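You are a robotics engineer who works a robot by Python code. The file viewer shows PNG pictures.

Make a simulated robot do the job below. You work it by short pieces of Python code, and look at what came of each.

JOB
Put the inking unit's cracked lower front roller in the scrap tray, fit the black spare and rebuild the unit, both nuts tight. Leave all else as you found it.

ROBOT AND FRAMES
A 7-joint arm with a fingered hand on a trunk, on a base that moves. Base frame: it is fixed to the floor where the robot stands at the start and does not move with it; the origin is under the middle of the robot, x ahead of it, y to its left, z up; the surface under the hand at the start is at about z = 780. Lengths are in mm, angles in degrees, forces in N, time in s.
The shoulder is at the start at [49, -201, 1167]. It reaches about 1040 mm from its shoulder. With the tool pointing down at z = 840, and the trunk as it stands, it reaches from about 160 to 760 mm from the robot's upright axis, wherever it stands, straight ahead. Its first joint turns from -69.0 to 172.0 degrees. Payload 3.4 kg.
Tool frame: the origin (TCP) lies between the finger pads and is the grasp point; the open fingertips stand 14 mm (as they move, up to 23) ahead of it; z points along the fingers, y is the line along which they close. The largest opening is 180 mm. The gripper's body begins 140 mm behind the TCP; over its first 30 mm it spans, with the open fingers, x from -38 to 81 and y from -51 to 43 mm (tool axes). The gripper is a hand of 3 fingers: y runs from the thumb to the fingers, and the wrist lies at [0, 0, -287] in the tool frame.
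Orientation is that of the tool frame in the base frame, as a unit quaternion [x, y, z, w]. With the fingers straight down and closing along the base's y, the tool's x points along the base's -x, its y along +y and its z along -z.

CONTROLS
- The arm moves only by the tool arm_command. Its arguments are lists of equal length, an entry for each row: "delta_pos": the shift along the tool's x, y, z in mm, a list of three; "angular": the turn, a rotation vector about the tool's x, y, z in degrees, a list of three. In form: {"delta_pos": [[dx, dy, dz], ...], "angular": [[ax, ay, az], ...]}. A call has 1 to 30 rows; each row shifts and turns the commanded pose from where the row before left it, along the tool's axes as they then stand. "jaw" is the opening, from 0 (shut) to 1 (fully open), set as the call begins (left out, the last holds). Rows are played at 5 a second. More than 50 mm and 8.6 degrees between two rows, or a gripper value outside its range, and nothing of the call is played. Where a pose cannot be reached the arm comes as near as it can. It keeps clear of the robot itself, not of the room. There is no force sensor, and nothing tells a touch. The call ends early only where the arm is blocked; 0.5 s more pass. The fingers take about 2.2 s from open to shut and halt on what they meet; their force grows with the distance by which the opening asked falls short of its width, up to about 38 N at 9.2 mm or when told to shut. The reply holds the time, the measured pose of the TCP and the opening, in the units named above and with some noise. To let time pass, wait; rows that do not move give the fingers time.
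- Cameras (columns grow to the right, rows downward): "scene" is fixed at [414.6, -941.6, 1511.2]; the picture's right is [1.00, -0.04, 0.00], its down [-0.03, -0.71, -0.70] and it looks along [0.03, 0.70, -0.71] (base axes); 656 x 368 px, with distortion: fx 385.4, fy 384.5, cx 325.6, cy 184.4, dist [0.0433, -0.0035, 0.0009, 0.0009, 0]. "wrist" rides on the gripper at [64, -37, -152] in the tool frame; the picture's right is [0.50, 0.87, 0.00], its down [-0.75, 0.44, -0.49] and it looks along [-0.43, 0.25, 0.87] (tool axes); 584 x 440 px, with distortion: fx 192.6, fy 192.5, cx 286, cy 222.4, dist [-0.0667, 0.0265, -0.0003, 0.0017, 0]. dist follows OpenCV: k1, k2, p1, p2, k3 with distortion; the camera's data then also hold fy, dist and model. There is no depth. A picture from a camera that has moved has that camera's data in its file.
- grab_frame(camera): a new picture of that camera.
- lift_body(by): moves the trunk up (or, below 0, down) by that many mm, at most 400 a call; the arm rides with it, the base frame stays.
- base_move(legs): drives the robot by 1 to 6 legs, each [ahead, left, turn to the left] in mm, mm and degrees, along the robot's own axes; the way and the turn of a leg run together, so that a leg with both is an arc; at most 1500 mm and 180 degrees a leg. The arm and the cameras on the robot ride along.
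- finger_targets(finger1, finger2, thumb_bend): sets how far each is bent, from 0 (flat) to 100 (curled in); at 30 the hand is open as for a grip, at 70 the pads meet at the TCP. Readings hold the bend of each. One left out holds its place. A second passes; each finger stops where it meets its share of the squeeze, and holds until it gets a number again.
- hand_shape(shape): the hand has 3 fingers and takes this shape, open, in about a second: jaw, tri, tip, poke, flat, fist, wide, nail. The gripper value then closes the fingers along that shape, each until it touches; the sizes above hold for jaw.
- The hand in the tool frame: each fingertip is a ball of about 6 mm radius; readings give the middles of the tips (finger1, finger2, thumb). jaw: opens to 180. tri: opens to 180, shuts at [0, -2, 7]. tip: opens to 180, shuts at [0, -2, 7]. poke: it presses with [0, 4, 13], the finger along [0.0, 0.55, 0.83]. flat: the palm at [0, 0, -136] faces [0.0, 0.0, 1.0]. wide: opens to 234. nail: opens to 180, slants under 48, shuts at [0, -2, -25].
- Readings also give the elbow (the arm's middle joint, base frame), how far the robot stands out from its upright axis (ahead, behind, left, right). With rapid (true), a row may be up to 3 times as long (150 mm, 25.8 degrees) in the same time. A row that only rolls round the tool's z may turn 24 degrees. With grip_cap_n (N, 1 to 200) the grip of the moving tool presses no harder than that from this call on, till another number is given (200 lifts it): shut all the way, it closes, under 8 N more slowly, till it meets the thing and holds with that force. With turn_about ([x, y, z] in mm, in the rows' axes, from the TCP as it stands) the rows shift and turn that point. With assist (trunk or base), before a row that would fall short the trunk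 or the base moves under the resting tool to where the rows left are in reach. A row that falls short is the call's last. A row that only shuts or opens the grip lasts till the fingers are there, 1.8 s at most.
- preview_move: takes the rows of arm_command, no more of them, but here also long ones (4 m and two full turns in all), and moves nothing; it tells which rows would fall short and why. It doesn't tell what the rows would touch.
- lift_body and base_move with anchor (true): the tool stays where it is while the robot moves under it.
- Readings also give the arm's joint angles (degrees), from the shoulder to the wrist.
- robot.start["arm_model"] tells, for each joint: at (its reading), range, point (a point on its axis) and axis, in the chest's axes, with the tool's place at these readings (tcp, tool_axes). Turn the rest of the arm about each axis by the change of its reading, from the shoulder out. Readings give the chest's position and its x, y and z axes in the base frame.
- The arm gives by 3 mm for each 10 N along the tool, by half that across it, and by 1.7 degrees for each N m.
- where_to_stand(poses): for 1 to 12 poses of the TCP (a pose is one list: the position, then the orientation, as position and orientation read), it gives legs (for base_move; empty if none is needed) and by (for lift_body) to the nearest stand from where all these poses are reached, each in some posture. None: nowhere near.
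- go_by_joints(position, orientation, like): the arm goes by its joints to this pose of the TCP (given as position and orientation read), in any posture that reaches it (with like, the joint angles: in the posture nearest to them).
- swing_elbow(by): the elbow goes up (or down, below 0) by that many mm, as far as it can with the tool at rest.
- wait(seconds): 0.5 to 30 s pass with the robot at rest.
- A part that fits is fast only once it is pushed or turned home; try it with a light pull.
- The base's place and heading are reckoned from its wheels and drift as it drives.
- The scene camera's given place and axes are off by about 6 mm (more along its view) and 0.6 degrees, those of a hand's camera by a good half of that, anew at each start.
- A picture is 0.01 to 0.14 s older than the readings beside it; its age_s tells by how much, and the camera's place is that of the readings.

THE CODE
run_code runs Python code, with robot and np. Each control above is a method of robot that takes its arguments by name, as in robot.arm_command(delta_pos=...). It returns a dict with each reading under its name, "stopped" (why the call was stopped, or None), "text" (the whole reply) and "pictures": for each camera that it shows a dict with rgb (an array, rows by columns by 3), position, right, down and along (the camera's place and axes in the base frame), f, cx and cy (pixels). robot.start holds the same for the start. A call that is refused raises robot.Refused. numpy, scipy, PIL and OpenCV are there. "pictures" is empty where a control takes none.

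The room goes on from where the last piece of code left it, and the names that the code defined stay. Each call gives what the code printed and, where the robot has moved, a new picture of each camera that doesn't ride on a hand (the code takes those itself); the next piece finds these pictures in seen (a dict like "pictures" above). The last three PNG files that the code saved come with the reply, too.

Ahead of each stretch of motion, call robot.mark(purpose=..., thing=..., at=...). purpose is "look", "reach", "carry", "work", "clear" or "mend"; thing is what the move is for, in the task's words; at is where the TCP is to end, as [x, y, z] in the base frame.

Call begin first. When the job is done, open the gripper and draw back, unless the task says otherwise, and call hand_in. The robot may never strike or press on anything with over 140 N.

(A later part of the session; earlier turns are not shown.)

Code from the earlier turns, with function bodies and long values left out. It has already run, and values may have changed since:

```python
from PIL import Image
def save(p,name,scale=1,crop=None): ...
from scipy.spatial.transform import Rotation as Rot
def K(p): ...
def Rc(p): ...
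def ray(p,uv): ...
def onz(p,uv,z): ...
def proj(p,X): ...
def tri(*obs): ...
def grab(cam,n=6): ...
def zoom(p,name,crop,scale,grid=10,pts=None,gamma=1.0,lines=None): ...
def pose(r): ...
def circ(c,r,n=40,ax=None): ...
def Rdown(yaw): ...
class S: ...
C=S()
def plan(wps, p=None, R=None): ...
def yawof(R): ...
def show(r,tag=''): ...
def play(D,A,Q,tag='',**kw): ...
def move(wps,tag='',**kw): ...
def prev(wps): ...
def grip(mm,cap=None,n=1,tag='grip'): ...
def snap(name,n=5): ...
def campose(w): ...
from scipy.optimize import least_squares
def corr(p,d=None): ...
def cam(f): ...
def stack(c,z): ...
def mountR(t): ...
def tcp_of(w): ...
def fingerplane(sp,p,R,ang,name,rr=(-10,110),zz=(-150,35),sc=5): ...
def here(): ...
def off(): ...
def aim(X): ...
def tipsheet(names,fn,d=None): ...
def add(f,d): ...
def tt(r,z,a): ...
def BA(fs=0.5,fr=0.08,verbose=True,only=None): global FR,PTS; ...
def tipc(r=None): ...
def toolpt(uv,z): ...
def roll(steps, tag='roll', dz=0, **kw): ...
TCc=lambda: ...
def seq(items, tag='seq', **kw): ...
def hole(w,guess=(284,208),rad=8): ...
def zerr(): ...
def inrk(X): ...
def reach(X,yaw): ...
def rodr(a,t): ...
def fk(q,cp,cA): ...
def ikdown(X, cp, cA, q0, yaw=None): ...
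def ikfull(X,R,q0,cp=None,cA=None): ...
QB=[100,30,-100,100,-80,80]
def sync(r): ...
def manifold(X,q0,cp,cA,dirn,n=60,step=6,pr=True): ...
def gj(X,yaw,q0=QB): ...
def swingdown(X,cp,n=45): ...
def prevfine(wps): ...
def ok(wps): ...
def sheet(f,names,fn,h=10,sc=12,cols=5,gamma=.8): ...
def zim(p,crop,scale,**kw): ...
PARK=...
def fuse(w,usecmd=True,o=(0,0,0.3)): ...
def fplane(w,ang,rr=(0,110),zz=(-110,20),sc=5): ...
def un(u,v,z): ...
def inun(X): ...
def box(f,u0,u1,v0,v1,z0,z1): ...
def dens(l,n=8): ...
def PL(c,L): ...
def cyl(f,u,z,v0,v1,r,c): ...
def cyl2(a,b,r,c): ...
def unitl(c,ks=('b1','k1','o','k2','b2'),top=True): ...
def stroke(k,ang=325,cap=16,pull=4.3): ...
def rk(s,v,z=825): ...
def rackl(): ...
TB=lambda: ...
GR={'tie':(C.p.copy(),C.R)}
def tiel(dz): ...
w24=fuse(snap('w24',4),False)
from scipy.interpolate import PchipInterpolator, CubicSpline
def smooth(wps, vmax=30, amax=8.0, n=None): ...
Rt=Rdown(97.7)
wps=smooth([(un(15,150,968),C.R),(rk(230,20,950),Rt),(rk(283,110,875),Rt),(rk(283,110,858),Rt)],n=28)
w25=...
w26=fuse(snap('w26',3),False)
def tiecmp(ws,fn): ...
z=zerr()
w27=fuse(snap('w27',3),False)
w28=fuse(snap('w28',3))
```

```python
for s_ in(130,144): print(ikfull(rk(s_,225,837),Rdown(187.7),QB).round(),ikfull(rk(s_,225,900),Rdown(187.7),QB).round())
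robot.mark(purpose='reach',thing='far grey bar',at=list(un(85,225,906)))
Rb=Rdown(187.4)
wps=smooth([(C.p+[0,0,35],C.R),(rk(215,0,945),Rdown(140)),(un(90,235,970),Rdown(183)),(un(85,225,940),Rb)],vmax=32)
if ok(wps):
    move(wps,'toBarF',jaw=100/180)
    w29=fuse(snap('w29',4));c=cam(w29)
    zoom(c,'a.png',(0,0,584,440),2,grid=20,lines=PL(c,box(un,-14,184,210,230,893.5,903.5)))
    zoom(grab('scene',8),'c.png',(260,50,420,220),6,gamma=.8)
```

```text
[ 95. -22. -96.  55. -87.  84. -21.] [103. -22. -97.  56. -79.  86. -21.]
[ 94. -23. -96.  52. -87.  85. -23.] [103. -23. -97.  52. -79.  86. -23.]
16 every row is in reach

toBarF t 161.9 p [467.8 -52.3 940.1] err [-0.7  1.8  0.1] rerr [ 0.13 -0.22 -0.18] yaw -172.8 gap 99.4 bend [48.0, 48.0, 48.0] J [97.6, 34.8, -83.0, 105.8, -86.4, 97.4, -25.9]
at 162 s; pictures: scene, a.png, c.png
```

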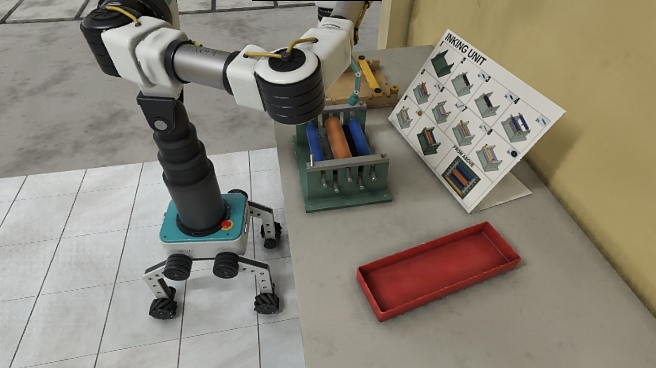

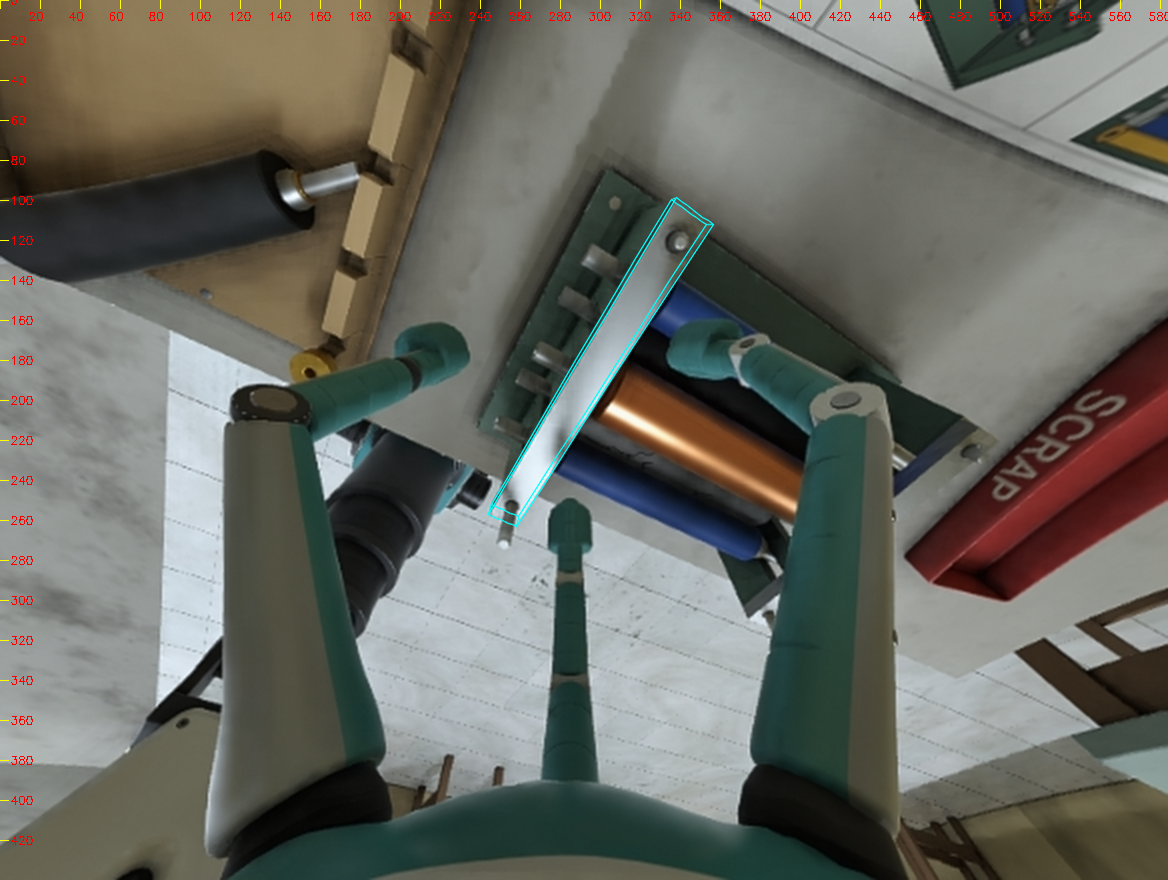

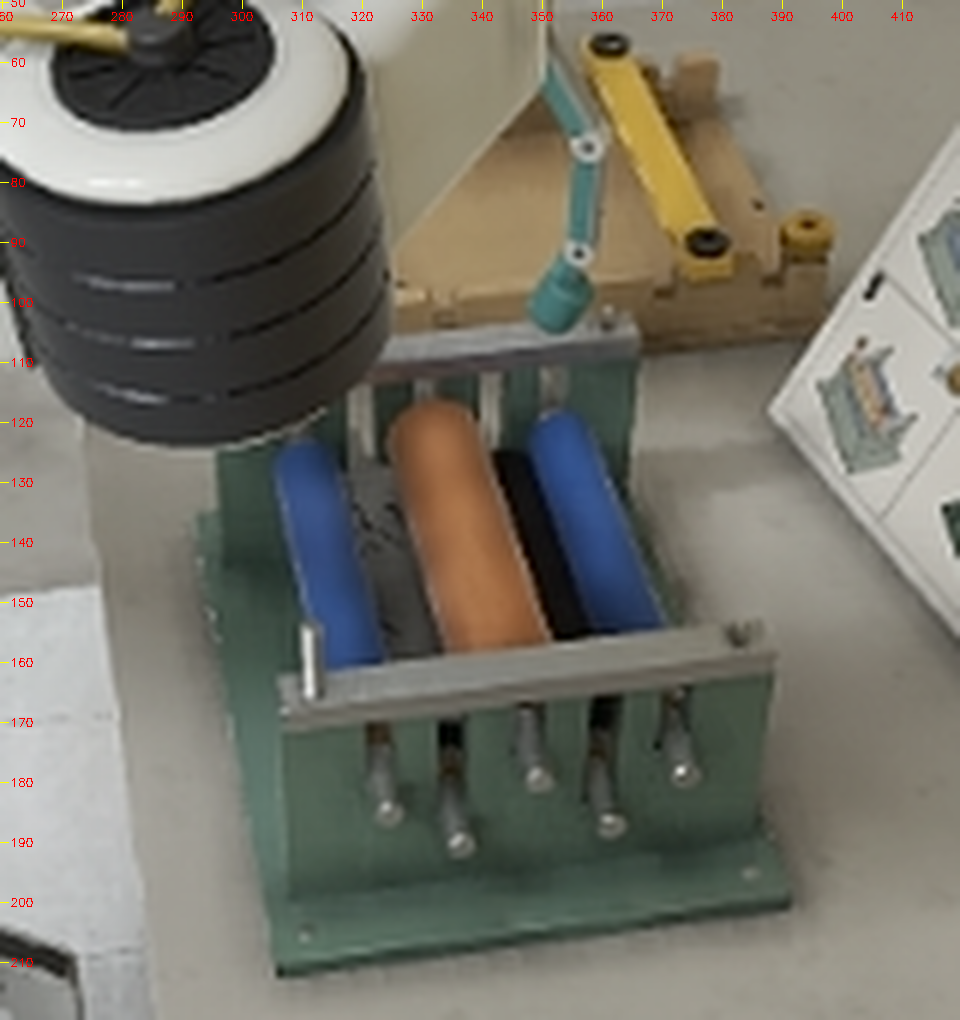

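```python
move([(un(85,224.3,918),C.R,10),(un(85,224.3,905.8),C.R,5)],'down')
print(inun(here()[0]),inun(np.array(C.last['position'])))
w30=fuse(snap('w30',3))
robot.mark(purpose='carry',thing='far grey bar',at=list(rk(135,225,837)))
grip(16,cap=14);print(C.last['fingertips'],inun(here()[0]),inun(np.array(C.last['position'])))
w31=fuse(snap('w31',4),False)
BF=lambda dz=0:box(un,-14,184,210,230,893.5+dz,903.5+dz)
Image.fromarray(np.hstack([zim(cam(w),(205,60,385,300),3,lines=PL(cam(w),BF()),gamma=.8,grid=20) for w in(w30,w31)])).save('a.png')
```

```text
down t 163.6 p [467.9 -56.6 905.1] err [-0.7 -1.8 -0.7] rerr [ 0.24 -0.21 -0.18] yaw -172.8 gap 99.4 bend [48.0, 48.0, 48.0] J [94.6, 35.4, -84.5, 106.5, -89.6, 94.9, -26.2] 
[ 85.9 223.8 905.4] [ 84.1 222.6 905.1]
grip t 165.8 p [468.3 -58.5 903.8] err [-0.3 -3.7 -2. ] rerr [ 0.01 -0.23 -0.29] yaw -172.9 gap 25.3 bend [65.0, 67.0, 66.0] J [94.6, 35.5, -84.6, 106.5, -89.7, 95.0, -26.1] 
[[14.7, 13.5, 4.5], [-7.9, 13.8, 4.9], [0.1, -12.9, 5.9]] [ 84.5 220.8 904.6] [ 84.2 220.7 903.8]
at 166 s; pictures: scene, a.png
```

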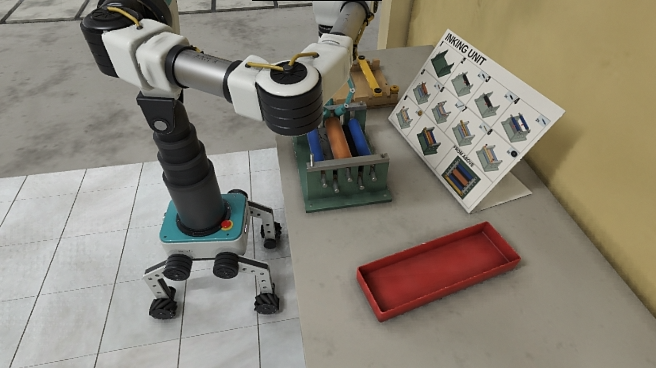

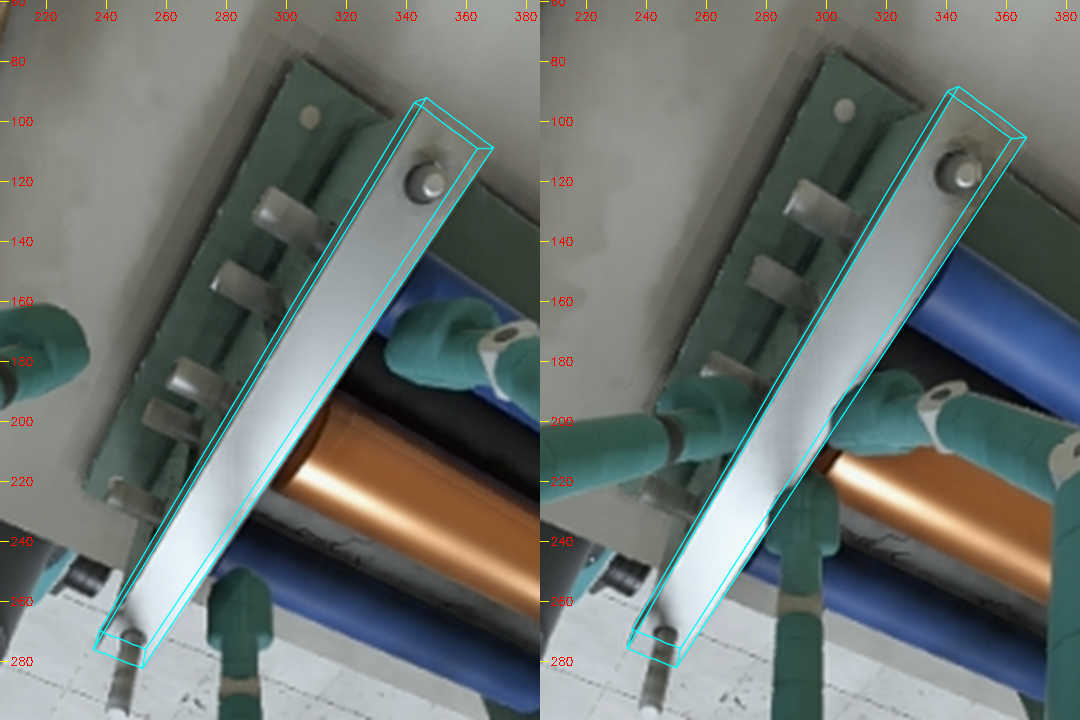

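```python
GR['barF']=(C.p.copy(),C.R)
move([(un(85,221.6,905.8),C.R,5),(un(85,221.6,922),C.R,3)],'lift');print(zerr(),C.last['fingertips'],inun(here()[0]),inun(np.array(C.last['position'])))
w32=fuse(snap('w32',3),False)
Image.fromarray(np.hstack([zim(w31,(205,60,385,300),3,gamma=.8,grid=20),zim(cam(w32),(205,60,385,300),3,lines=PL(cam(w32),BF(17)),gamma=.8,grid=20)])).save('a.png')
```

```text
lift t 167.7 p [469.  -61.2 917.4] err [ 0.  -3.7 -4.6] rerr [-0.12  0.11 -0.06] yaw -172.7 gap 24.2 bend [65.0, 67.0, 65.0] J [96.3, 35.6, -84.9, 106.2, -88.1, 95.5, -26.7] 
-4.6021953687687756 [[15.9, 12.4, 4.6], [-8.8, 11.7, 6.1], [0.8, -15.6, 6.4]] [ 85.1 220.1 917.4] [ 84.6 217.9 917.4]
at 168 s; pictures: scene, a.png
```

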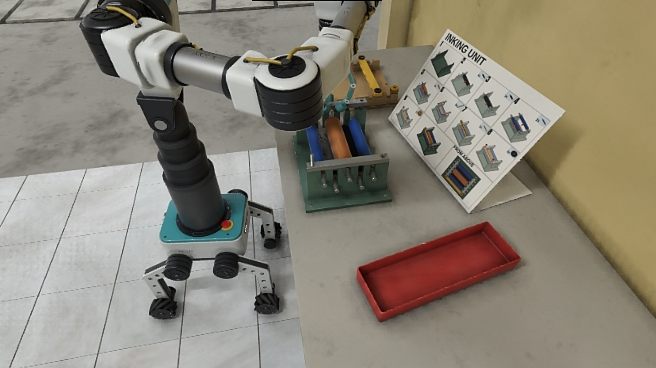

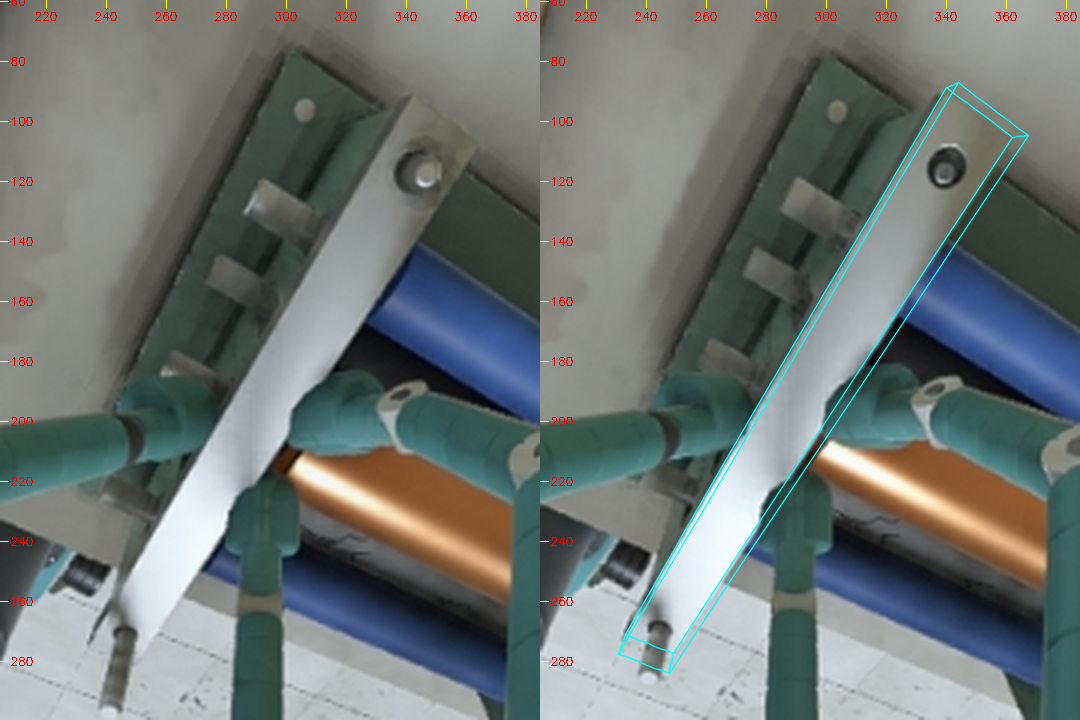

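```python
move([(un(85,218.6,922),C.R,1.5)],'ease');print(zerr(),C.last['fingertips'],inun(here()[0]),inun(np.array(C.last['position'])))
w33=fuse(snap('w33',3),False)
Image.fromarray(np.hstack([zim(w32,(205,60,385,300),3,gamma=.8,grid=20),zim(cam(w33),(205,60,385,300),3,lines=PL(cam(w33),BF(17)),gamma=.8,grid=20)])).save('a.png')
```

```text
ease t 168.3 p [469.5 -61.3 919.3] err [ 0.2 -0.8 -2.7] rerr [-0.11 -0.01 -0.06] yaw -172.7 gap 24.9 bend [65.0, 67.0, 65.0] J [96.4, 35.8, -84.8, 106.3, -88.0, 95.5, -26.9] 
-2.431449331090789 [[15.9, 10.7, 4.5], [-8.7, 11.4, 5.2], [-0.1, -15.8, 6.9]] [ 85.1 219.4 919.8] [ 85.1 217.8 919.3]
at 168 s; pictures: scene, a.png
```

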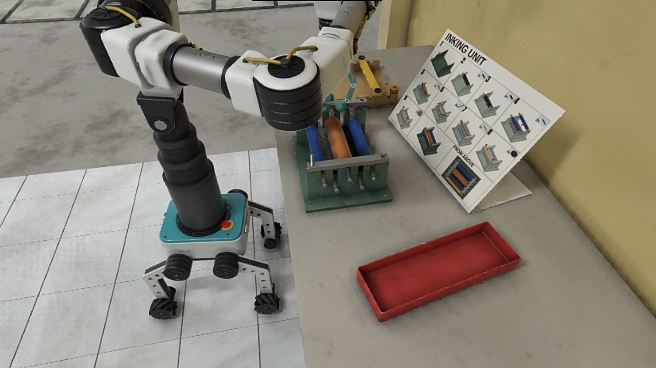

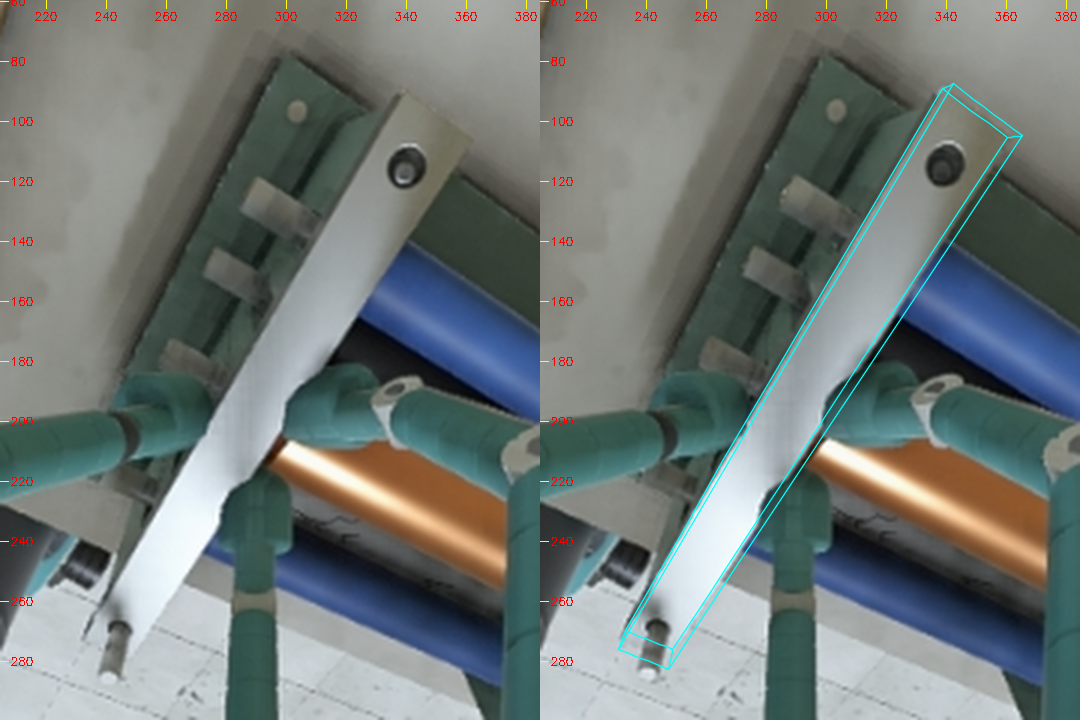

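```python
move([(un(85,218.8,937),C.R,2.5)],'lift');z=zerr();print(z,C.last['fingertips'],inun(here()[0]),inun(np.array(C.last['position'])))
w34=fuse(snap('w34',3),False)
if z>-3.5:
    move([(un(85,218.8,962),C.R,4)],'lift');z=zerr();print(z,C.last['fingertips'],inun(here()[0]),inun(np.array(C.last['position'])))
w35=fuse(snap('w35',4),False)
Image.fromarray(np.hstack([zim(w34,(205,60,385,300),3,gamma=.8,grid=20),zim(w35,(205,60,385,300),3,gamma=.8,grid=20)])).save('a.png')
zoom(grab('scene',8),'c.png',(280,60,390,130),9,gamma=.8)
```

```text
lift t 170.3 p [468.9 -60.2 934.5] err [-0.4  0.1 -2.5] rerr [ 0.12 -0.11  0.17] yaw -172.4 gap 25.2 bend [65.0, 67.0, 65.0] J [97.5, 35.8, -83.9, 106.1, -86.7, 96.6, -27.0] 
-2.1933987424192765 [[17.8, 10.1, 5.0], [-8.7, 11.4, 5.2], [-0.1, -16.3, 7.3]] [ 84.7 219.2 935.1] [ 84.6 218.9 934.5]
lift t 172.1 p [468.  -60.  960.9] err [-1.3  0.3 -1.1] rerr [0.11 0.01 0.17] yaw -172.4 gap 25.2 bend [64.0, 68.0, 65.0] J [99.4, 35.4, -82.5, 105.4, -84.6, 98.6, -27.0] 
-0.9692770334056604 [[16.8, 9.3, 3.6], [-8.2, 10.0, 5.7], [-0.1, -16.3, 7.3]] [ 84.6 220.6 961.2] [ 83.7 219.2 960.9]
at 172 s; pictures: scene, a.png, c.png
```

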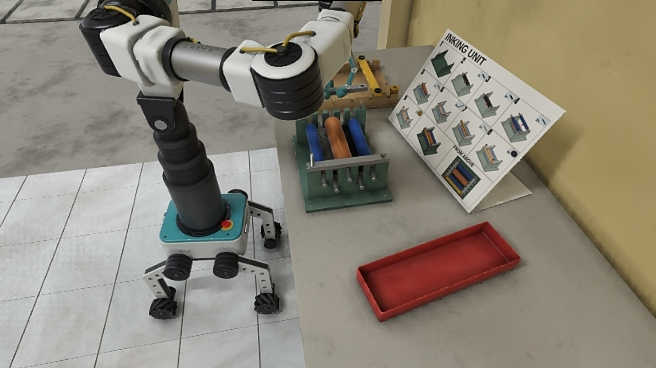

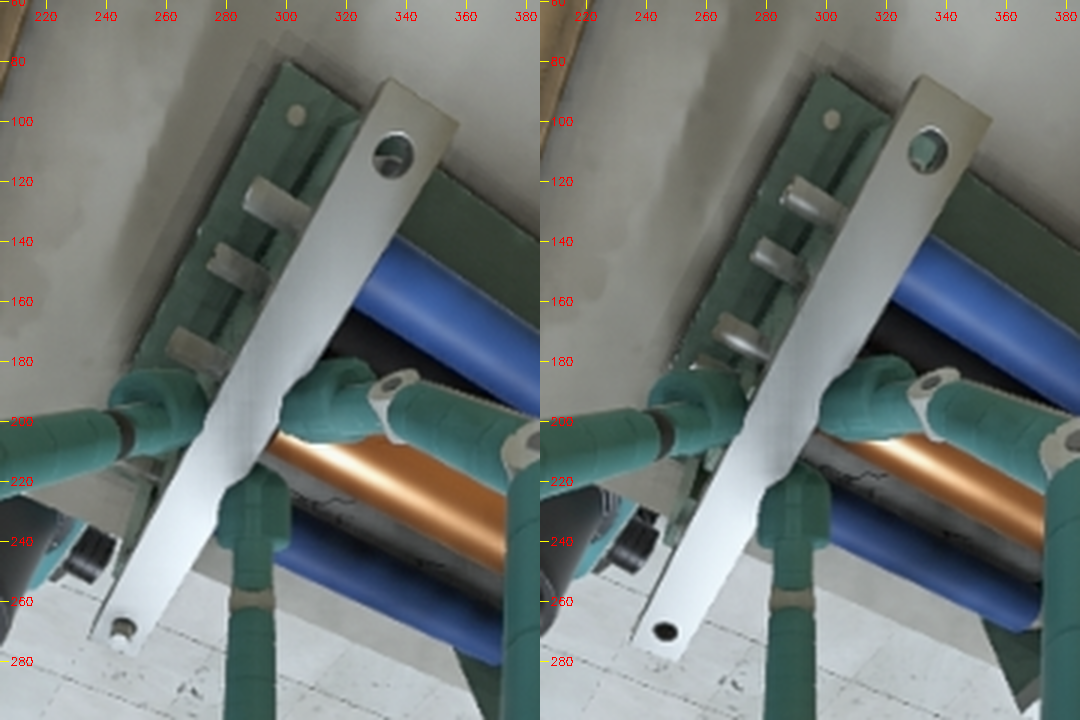

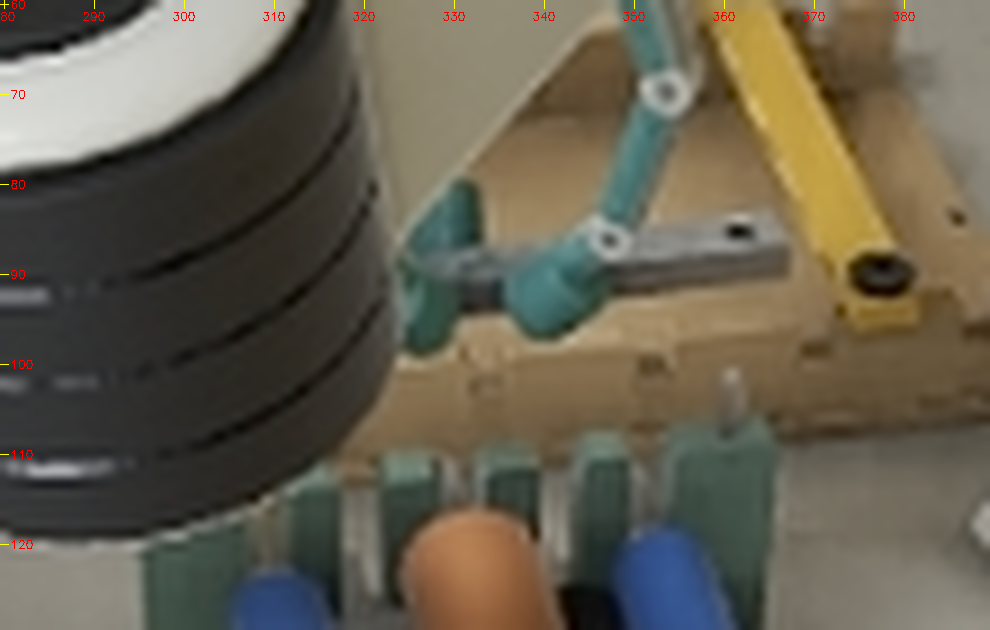

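```python
Image.fromarray(np.hstack([zim(w35,(312,78,362,128),11,gamma=.9,grid=5),zim(w35,(228,250,268,290),14,gamma=1.5,grid=5)[:550,:550]])).save('a.png')
Image.fromarray(np.hstack([zim(w30,(322,84,372,134),11,gamma=.9,grid=5),zim(w30,(228,255,268,302),12,gamma=1.5,grid=5)[:550,:480]])).save('b.png')
```

```text
at 172 s; pictures: a.png, b.png
```

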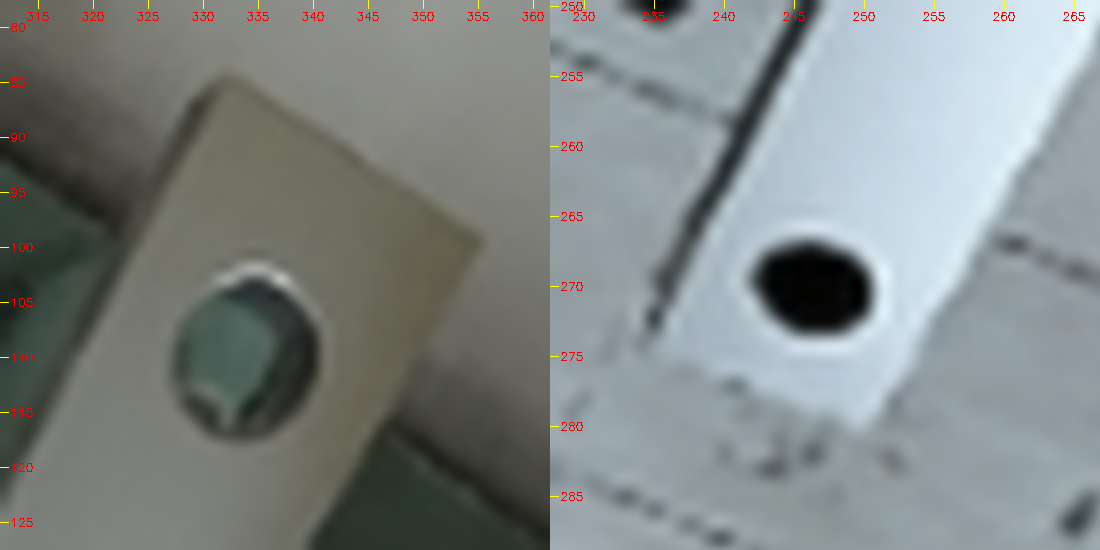

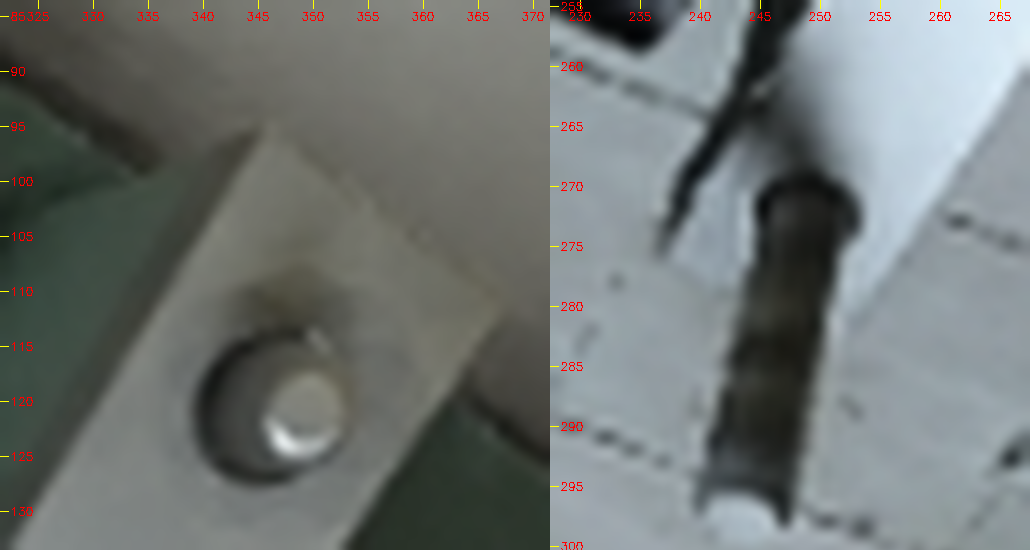

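```python
def fitbar(obs,half=85,hl=99,hw=10,z0=3,zs=3,pr=True,rs=6):
    # tool-frame pose of a bar lying along tool x. obs: hp/hm holes at +x/-x; pp,pm,mp,mm corners (sign of x, sign of y) of its top
    M=dict(hp=(half,0,0),hm=(-half,0,0),pp=(hl,hw,0),pm=(hl,-hw,0),mp=(-hl,hw,0),mm=(-hl,-hw,0));X=np.array([M[k] for k in obs],float);U=np.array(list(obs.values()));c=TCc()
    W=np.array([.3 if k[0]=='h' else .6 for k in obs])[:,None]
    def f(x): return np.r_[((proj(c,x[:3]+Rot.from_rotvec(np.radians(x[3:])).apply(X))-U)/W).ravel(),(x[2]-z0)/zs,x[3]/rs]
    o=least_squares(f,np.r_[0,0,z0,0,0,0]);x=o.x;sd=np.sqrt(np.diag(np.linalg.inv(o.jac.T@o.jac)));R=Rot.from_rotvec(np.radians(x[3:]))
    if pr: print('pos',x[:3].round(1),'rot',x[3:].round(2),'sd',sd.round(2),'res',(o.fun[:-2].reshape(-1,2)*W).round(1).tolist(),'holes',(x[:3]+R.apply([M['hp'],M['hm']])).round(1).tolist())
    return x[:3],R
fitbar(dict(hp=(346.2,120.3),pm=(345.7,94.5),pp=(367.2,111.3),hm=(249,272.5),mm=(237,276.5),mp=(252,282)),hl=98)
bp,bR=fitbar(dict(hp=(334,109.5),pm=(332.3,84.2),pp=(355.3,99.5),hm=(246.4,270.1),mm=(235.3,274.7),mp=(250,280.5)),hl=98)
```

```text
pos [-0.1  4.3  2.3] rot [ 2.02 -1.09  0.02] sd [0.42 0.3  1.02 2.62 0.91 0.27] res [[-0.2, 0.0], [0.4, 0.1], [0.4, -0.2], [0.1, -0.2], [-0.9, 0.2], [0.5, 0.6]] holes [[84.9, 4.3, 3.9], [-85.0, 4.3, 0.7]]
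pos [ 1.7 -3.2  4.2] rot [-1.24 -2.44 -2.46] sd [0.46 0.23 0.98 2.74 0.92 0.2 ] res [[0.0, 0.2], [-0.1, -0.3], [0.0, -0.3], [0.2, -0.2], [-1.4, 0.0], [0.6, 0.5]] holes [[86.6, -6.8, 7.8], [-83.1, 0.4, 0.5]]
at 172 s; pictures: none, as the robot has not moved
```

```python
def barplace(center,yaw,bp,bR):
    a=np.degrees(bR.as_rotvec()[2]);Rt=Rdown(yaw+a);return center-Rt.apply([bp[0],bp[1],0]),Rt
tg,Rt=barplace(rk(132,220),187.73,bp,bR);print(tg,yawof(Rt))
wps=smooth([(un(75,270,966),C.R),(np.r_[tg[:2]+[5,-70],915],Rt),(np.r_[tg[:2],872],Rt),(np.r_[tg[:2],856],Rt)],vmax=28)
if ok(wps):
    move(wps,'barF')
    w36=fuse(snap('w36',4));c=cam(w36);print(C.last['fingertips'])
    zoom(c,'a.png',(130,0,450,340),3,grid=20,lines=[proj(c,l) for l in rackl()],gamma=.85)
    zoom(grab('scene',8),'c.png',(265,25,400,125),8,gamma=.8)
```

```text
[441.12462114 316.87883675 825.        ] -174.72971570455587
18 every row is in reach

barF t 176.9 p [440.6 317.9 853.6] err [-0.5  1.  -2.4] rerr [ 0.23  0.01 -0.11] yaw -174.8 gap 16.0 bend [66.0, 67.0, 66.0] J [93.2, -20.0, -90.9, 58.3, -92.0, 88.5, -16.8] 
[[12.7, 7.1, 6.6], [-13.1, 6.8, 7.8], [-0.2, -14.3, 7.2]]
at 177 s; pictures: scene, a.png, c.png
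```

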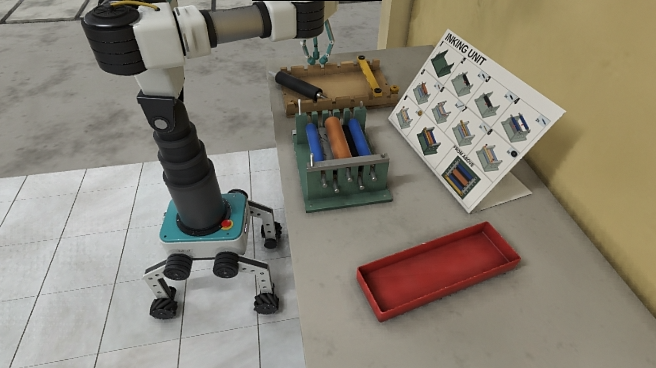

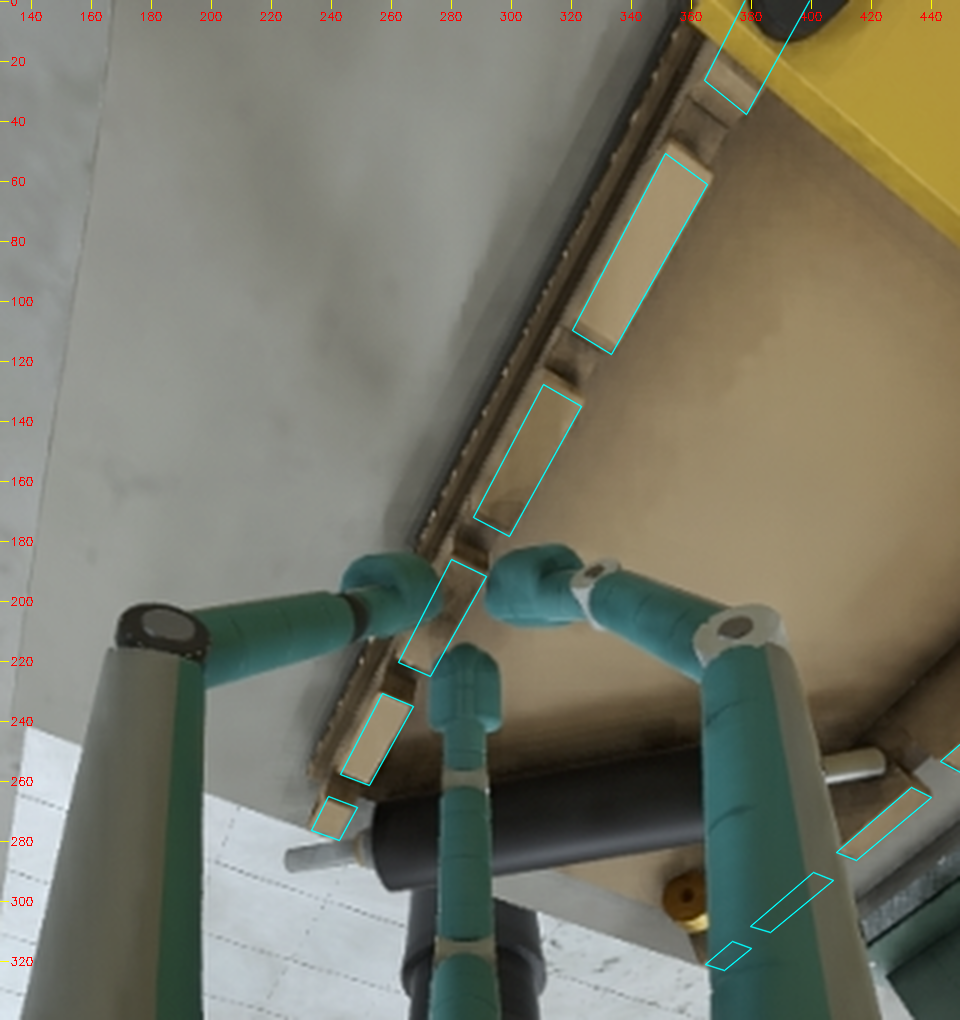

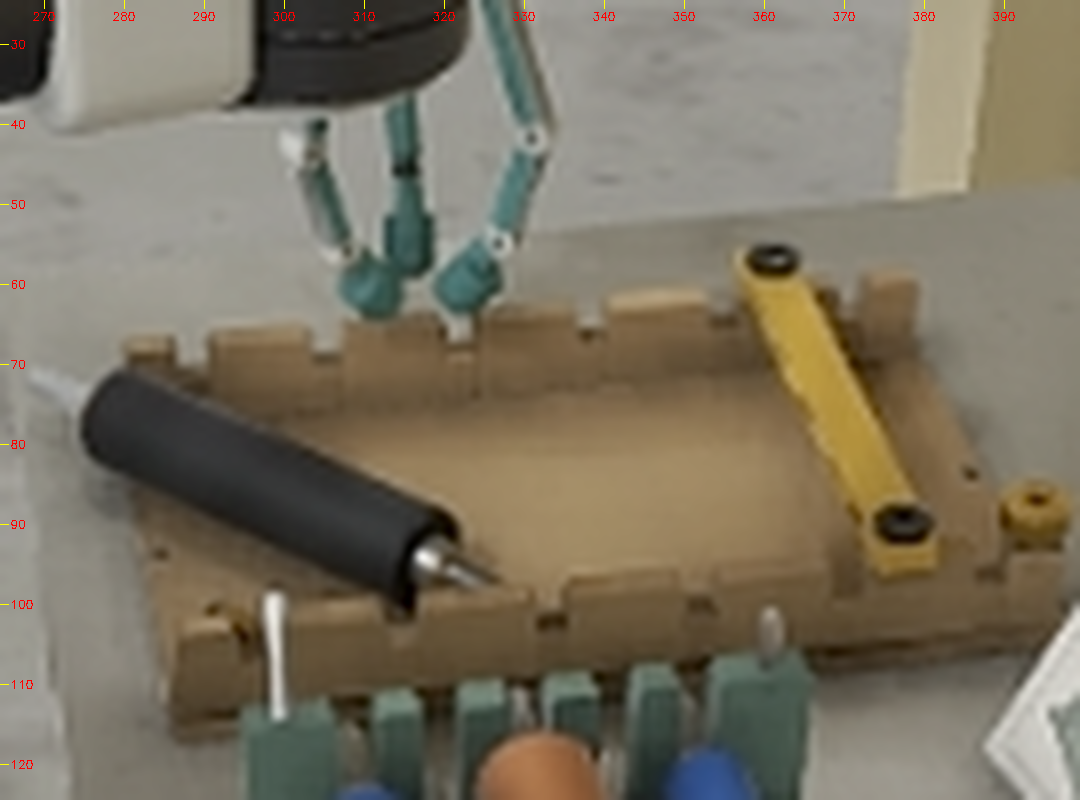

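```python
s13=grab('scene',12)
zoom(w36,'a.png',(0,0,584,440),2,grid=20,gamma=.8)
zoom(s13,'b.png',(0,0,656,368),2,grid=20,gamma=.9)
zoom(s13,'c.png',(250,80,350,160),11,gamma=.7)
```

```text
at 177 s; pictures: a.png, b.png, c.png
```

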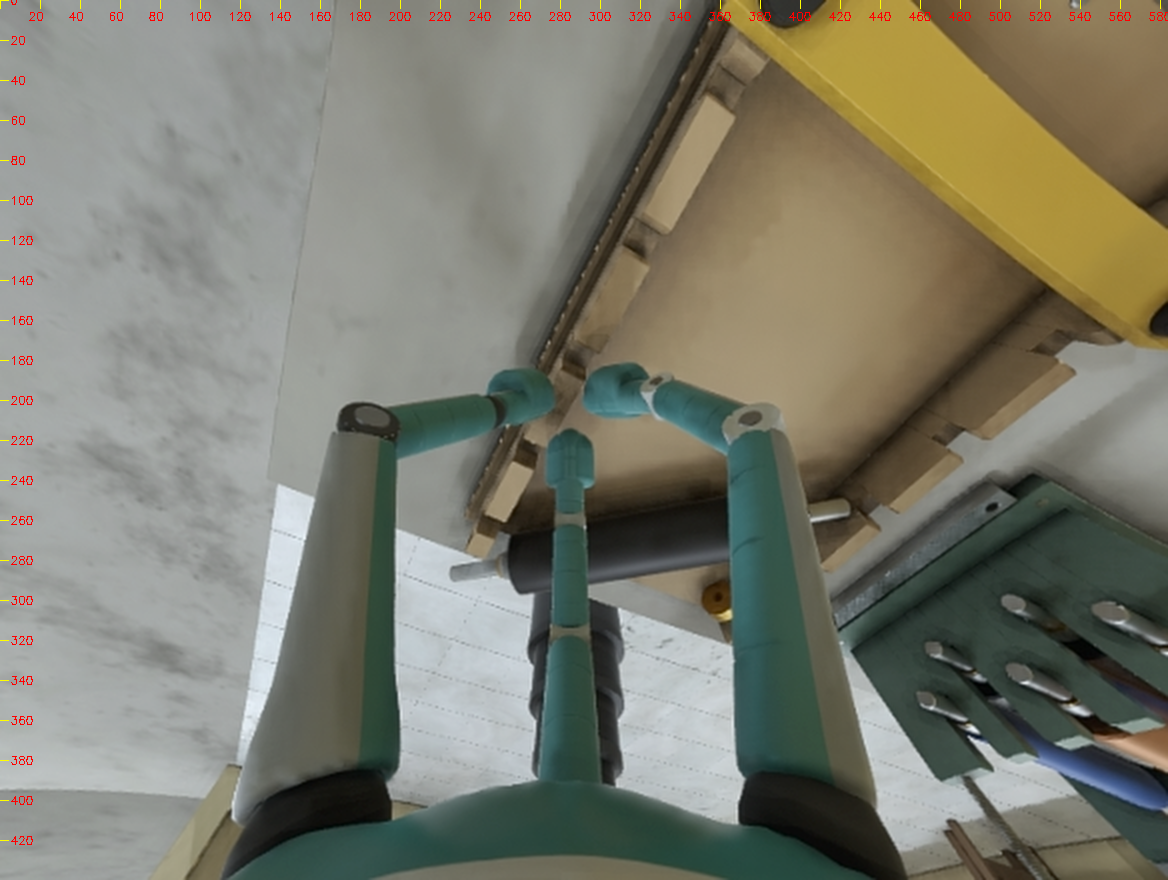

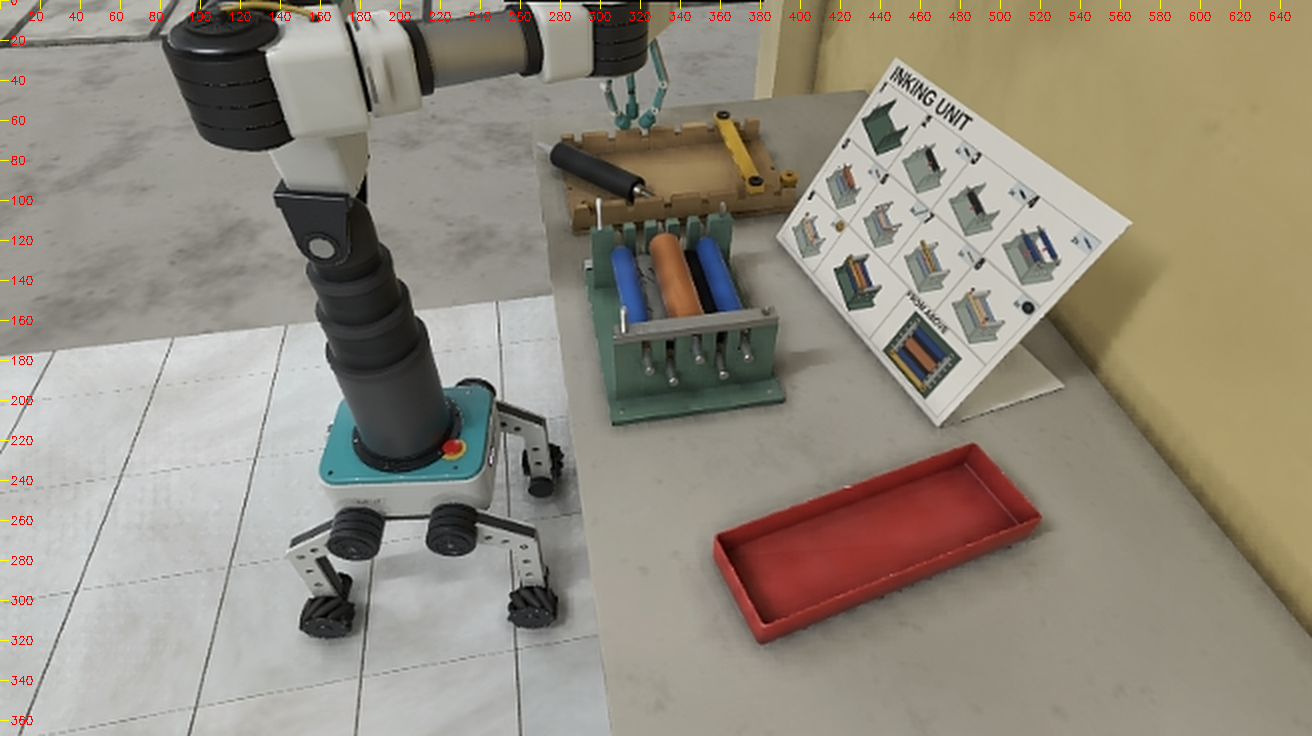

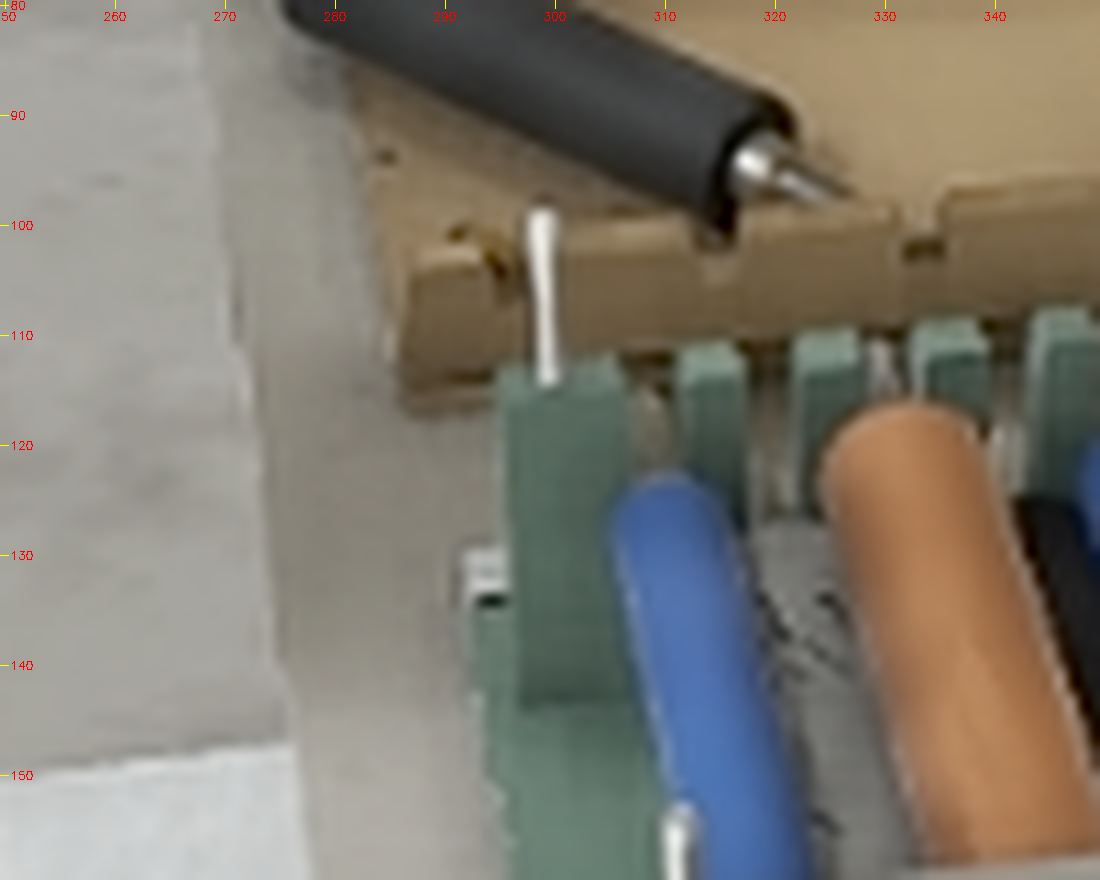

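```python
c=cam(w36)
zoom(c,'a.png',(400,225,540,340),8,grid=10,gamma=.7)
zoom(c,'b.png',(330,270,390,335),14,grid=5,gamma=.7)
zoom(s13,'c.png',(285,120,305,145),30,grid=5,gamma=.7)
# base plate corners for reference
print(inun(onz(cam('w11'),(240.5,83),790)),inun(onz(cam('w11'),(114.5,180),790)),inun(onz(cam('w29'),(304,84),790)),inun(onz(cam('s'),(305.3,210.6),790)),inun(onz(cam('s'),(391.5,199.3),790)))
print('table z',tri((cam('w11'),(242,87.5)),(cam('w14'),(309.5,165.5))))
```

```text
[-25.7 260.2 790. ] [193.4 259.9 790. ] [194.8 259.1 790. ] [-25.7 -39.4 790. ] [193.6 -41.  790. ]
table z (array([357.85734802, -29.69862237, 785.77615803]), [2.6, 2.6])
at 177 s; pictures: a.png, b.png, c.png
```

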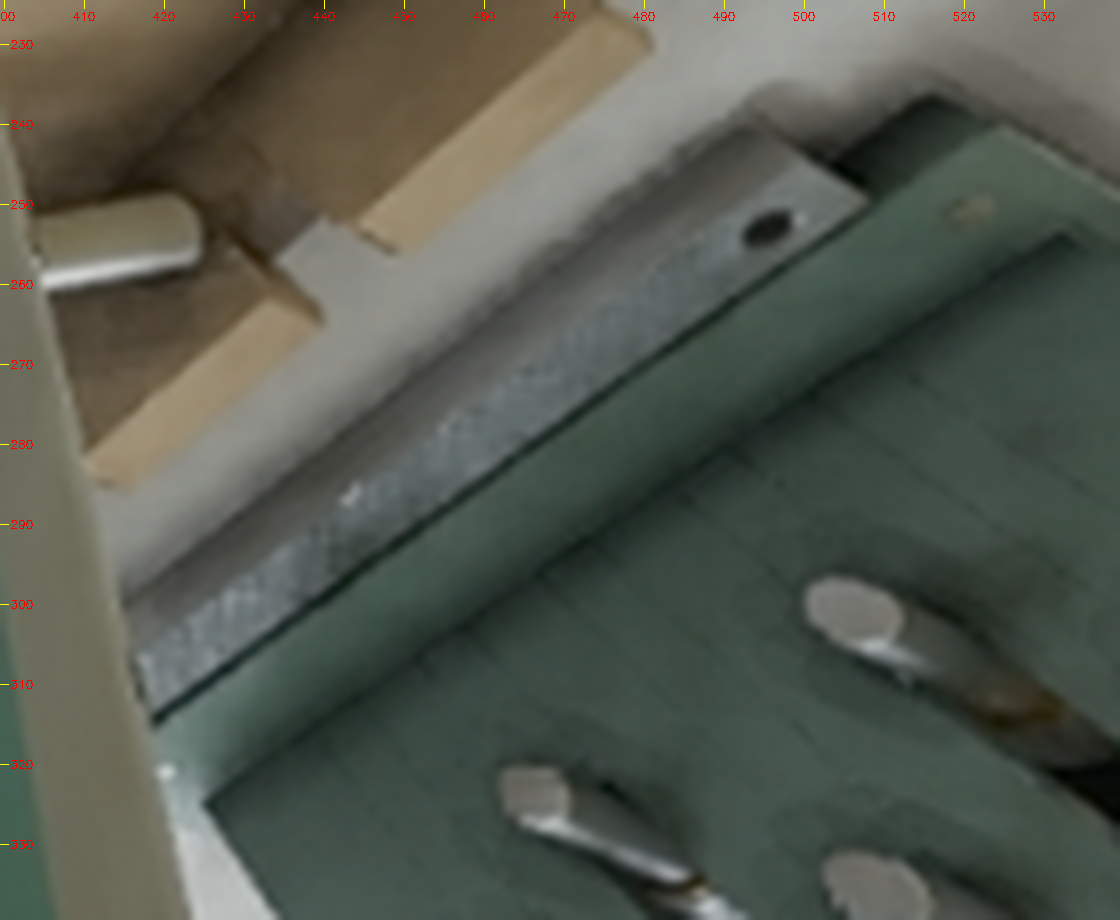

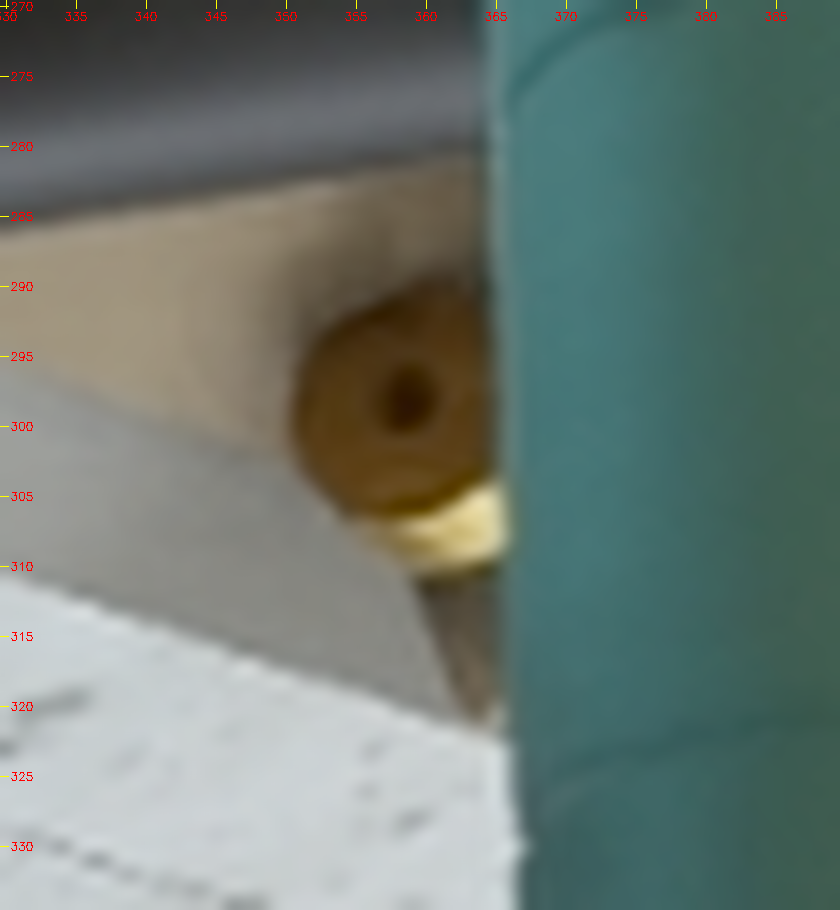

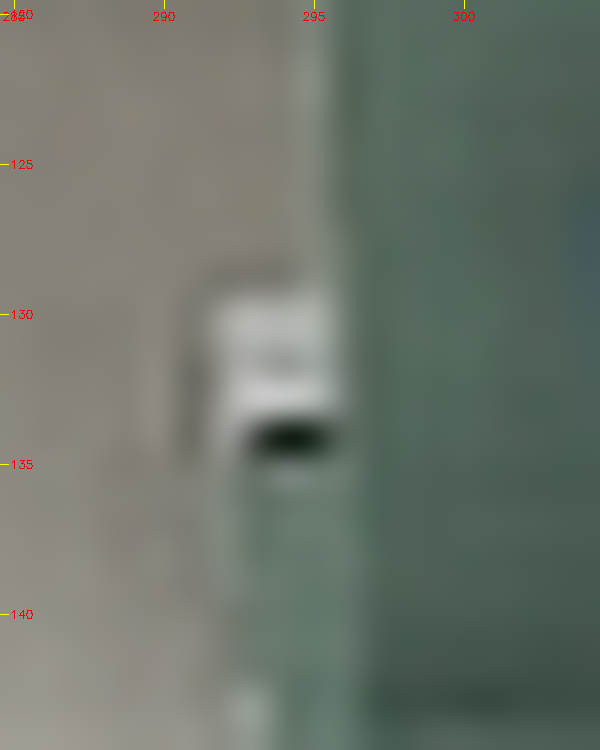

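```python
def fingers(f1,f2,th,tag='fingers'):
    r=robot.finger_targets(finger1=f1,finger2=f2,thumb_bend=th);show(r,tag);print('   tips',r['fingertips']);return r
print('bar',[inun(onz(c,uv,789.5)) for uv in[(495.5,253),(499.5,244.3),(508,249.7),(419,313),(417,306.5)]])
print('nut',inrk(onz(c,(358.3,298),802)))
robot.mark(purpose='mend',thing='far grey bar',at=list(un(73,308,797)))
fingers(41,41,76)
wps=smooth([(C.p+[0,-15,35],Rdown(186)),(un(75,380,900),Rb),(un(73,315,870),Rb),(un(73,312,850),Rb)],vmax=28)
if ok(wps):
    move(wps,'toBar')
    w37=fuse(snap('w37',5));c=cam(w37)
    zoom(c,'a.png',(0,0,584,440),2,grid=20,gamma=.8,lines=PL(c,box(un,-26,194,-40,260,780,790)[:1]))
    zoom(grab('scene',8),'c.png',(265,25,400,145),8,gamma=.8)
```

```text
bar [array([160.7, 267.7, 789.5]), array([173.6, 278.1, 789.5]), array([173.1, 257.5, 789.5]), array([  3.6, 260. , 789.5]), array([ 15.8, 278.5, 789.5])]
nut [ 20.6  26.6 802. ]
fingers t 178.3 p [440.5 317.9 853.7] err [-0.6  1.  -2.3] rerr [ 0.23  0.01 -0.11] yaw -174.8 gap 41.5 bend [46.0, 46.0, 76.0] J [93.2, -20.1, -90.9, 58.3, -92.0, 88.5, -16.8] 
   tips [[52.7, 30.0, 10.1], [-51.5, 30.5, 9.6], [0.3, 8.6, 0.5]]
15 every row is in reach

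toBar t 182.5 p [444.5  29.9 848.8] err [-0.9 -0.7 -1.2] rerr [ 0.22  0.13 -0.29] yaw -172.9 gap 52.8 bend [41.0, 41.0, 76.0] J [92.2, 23.3, -90.3, 103.5, -93.4, 89.0, -17.0]
at 183 s; pictures: scene, a.png, c.png
```

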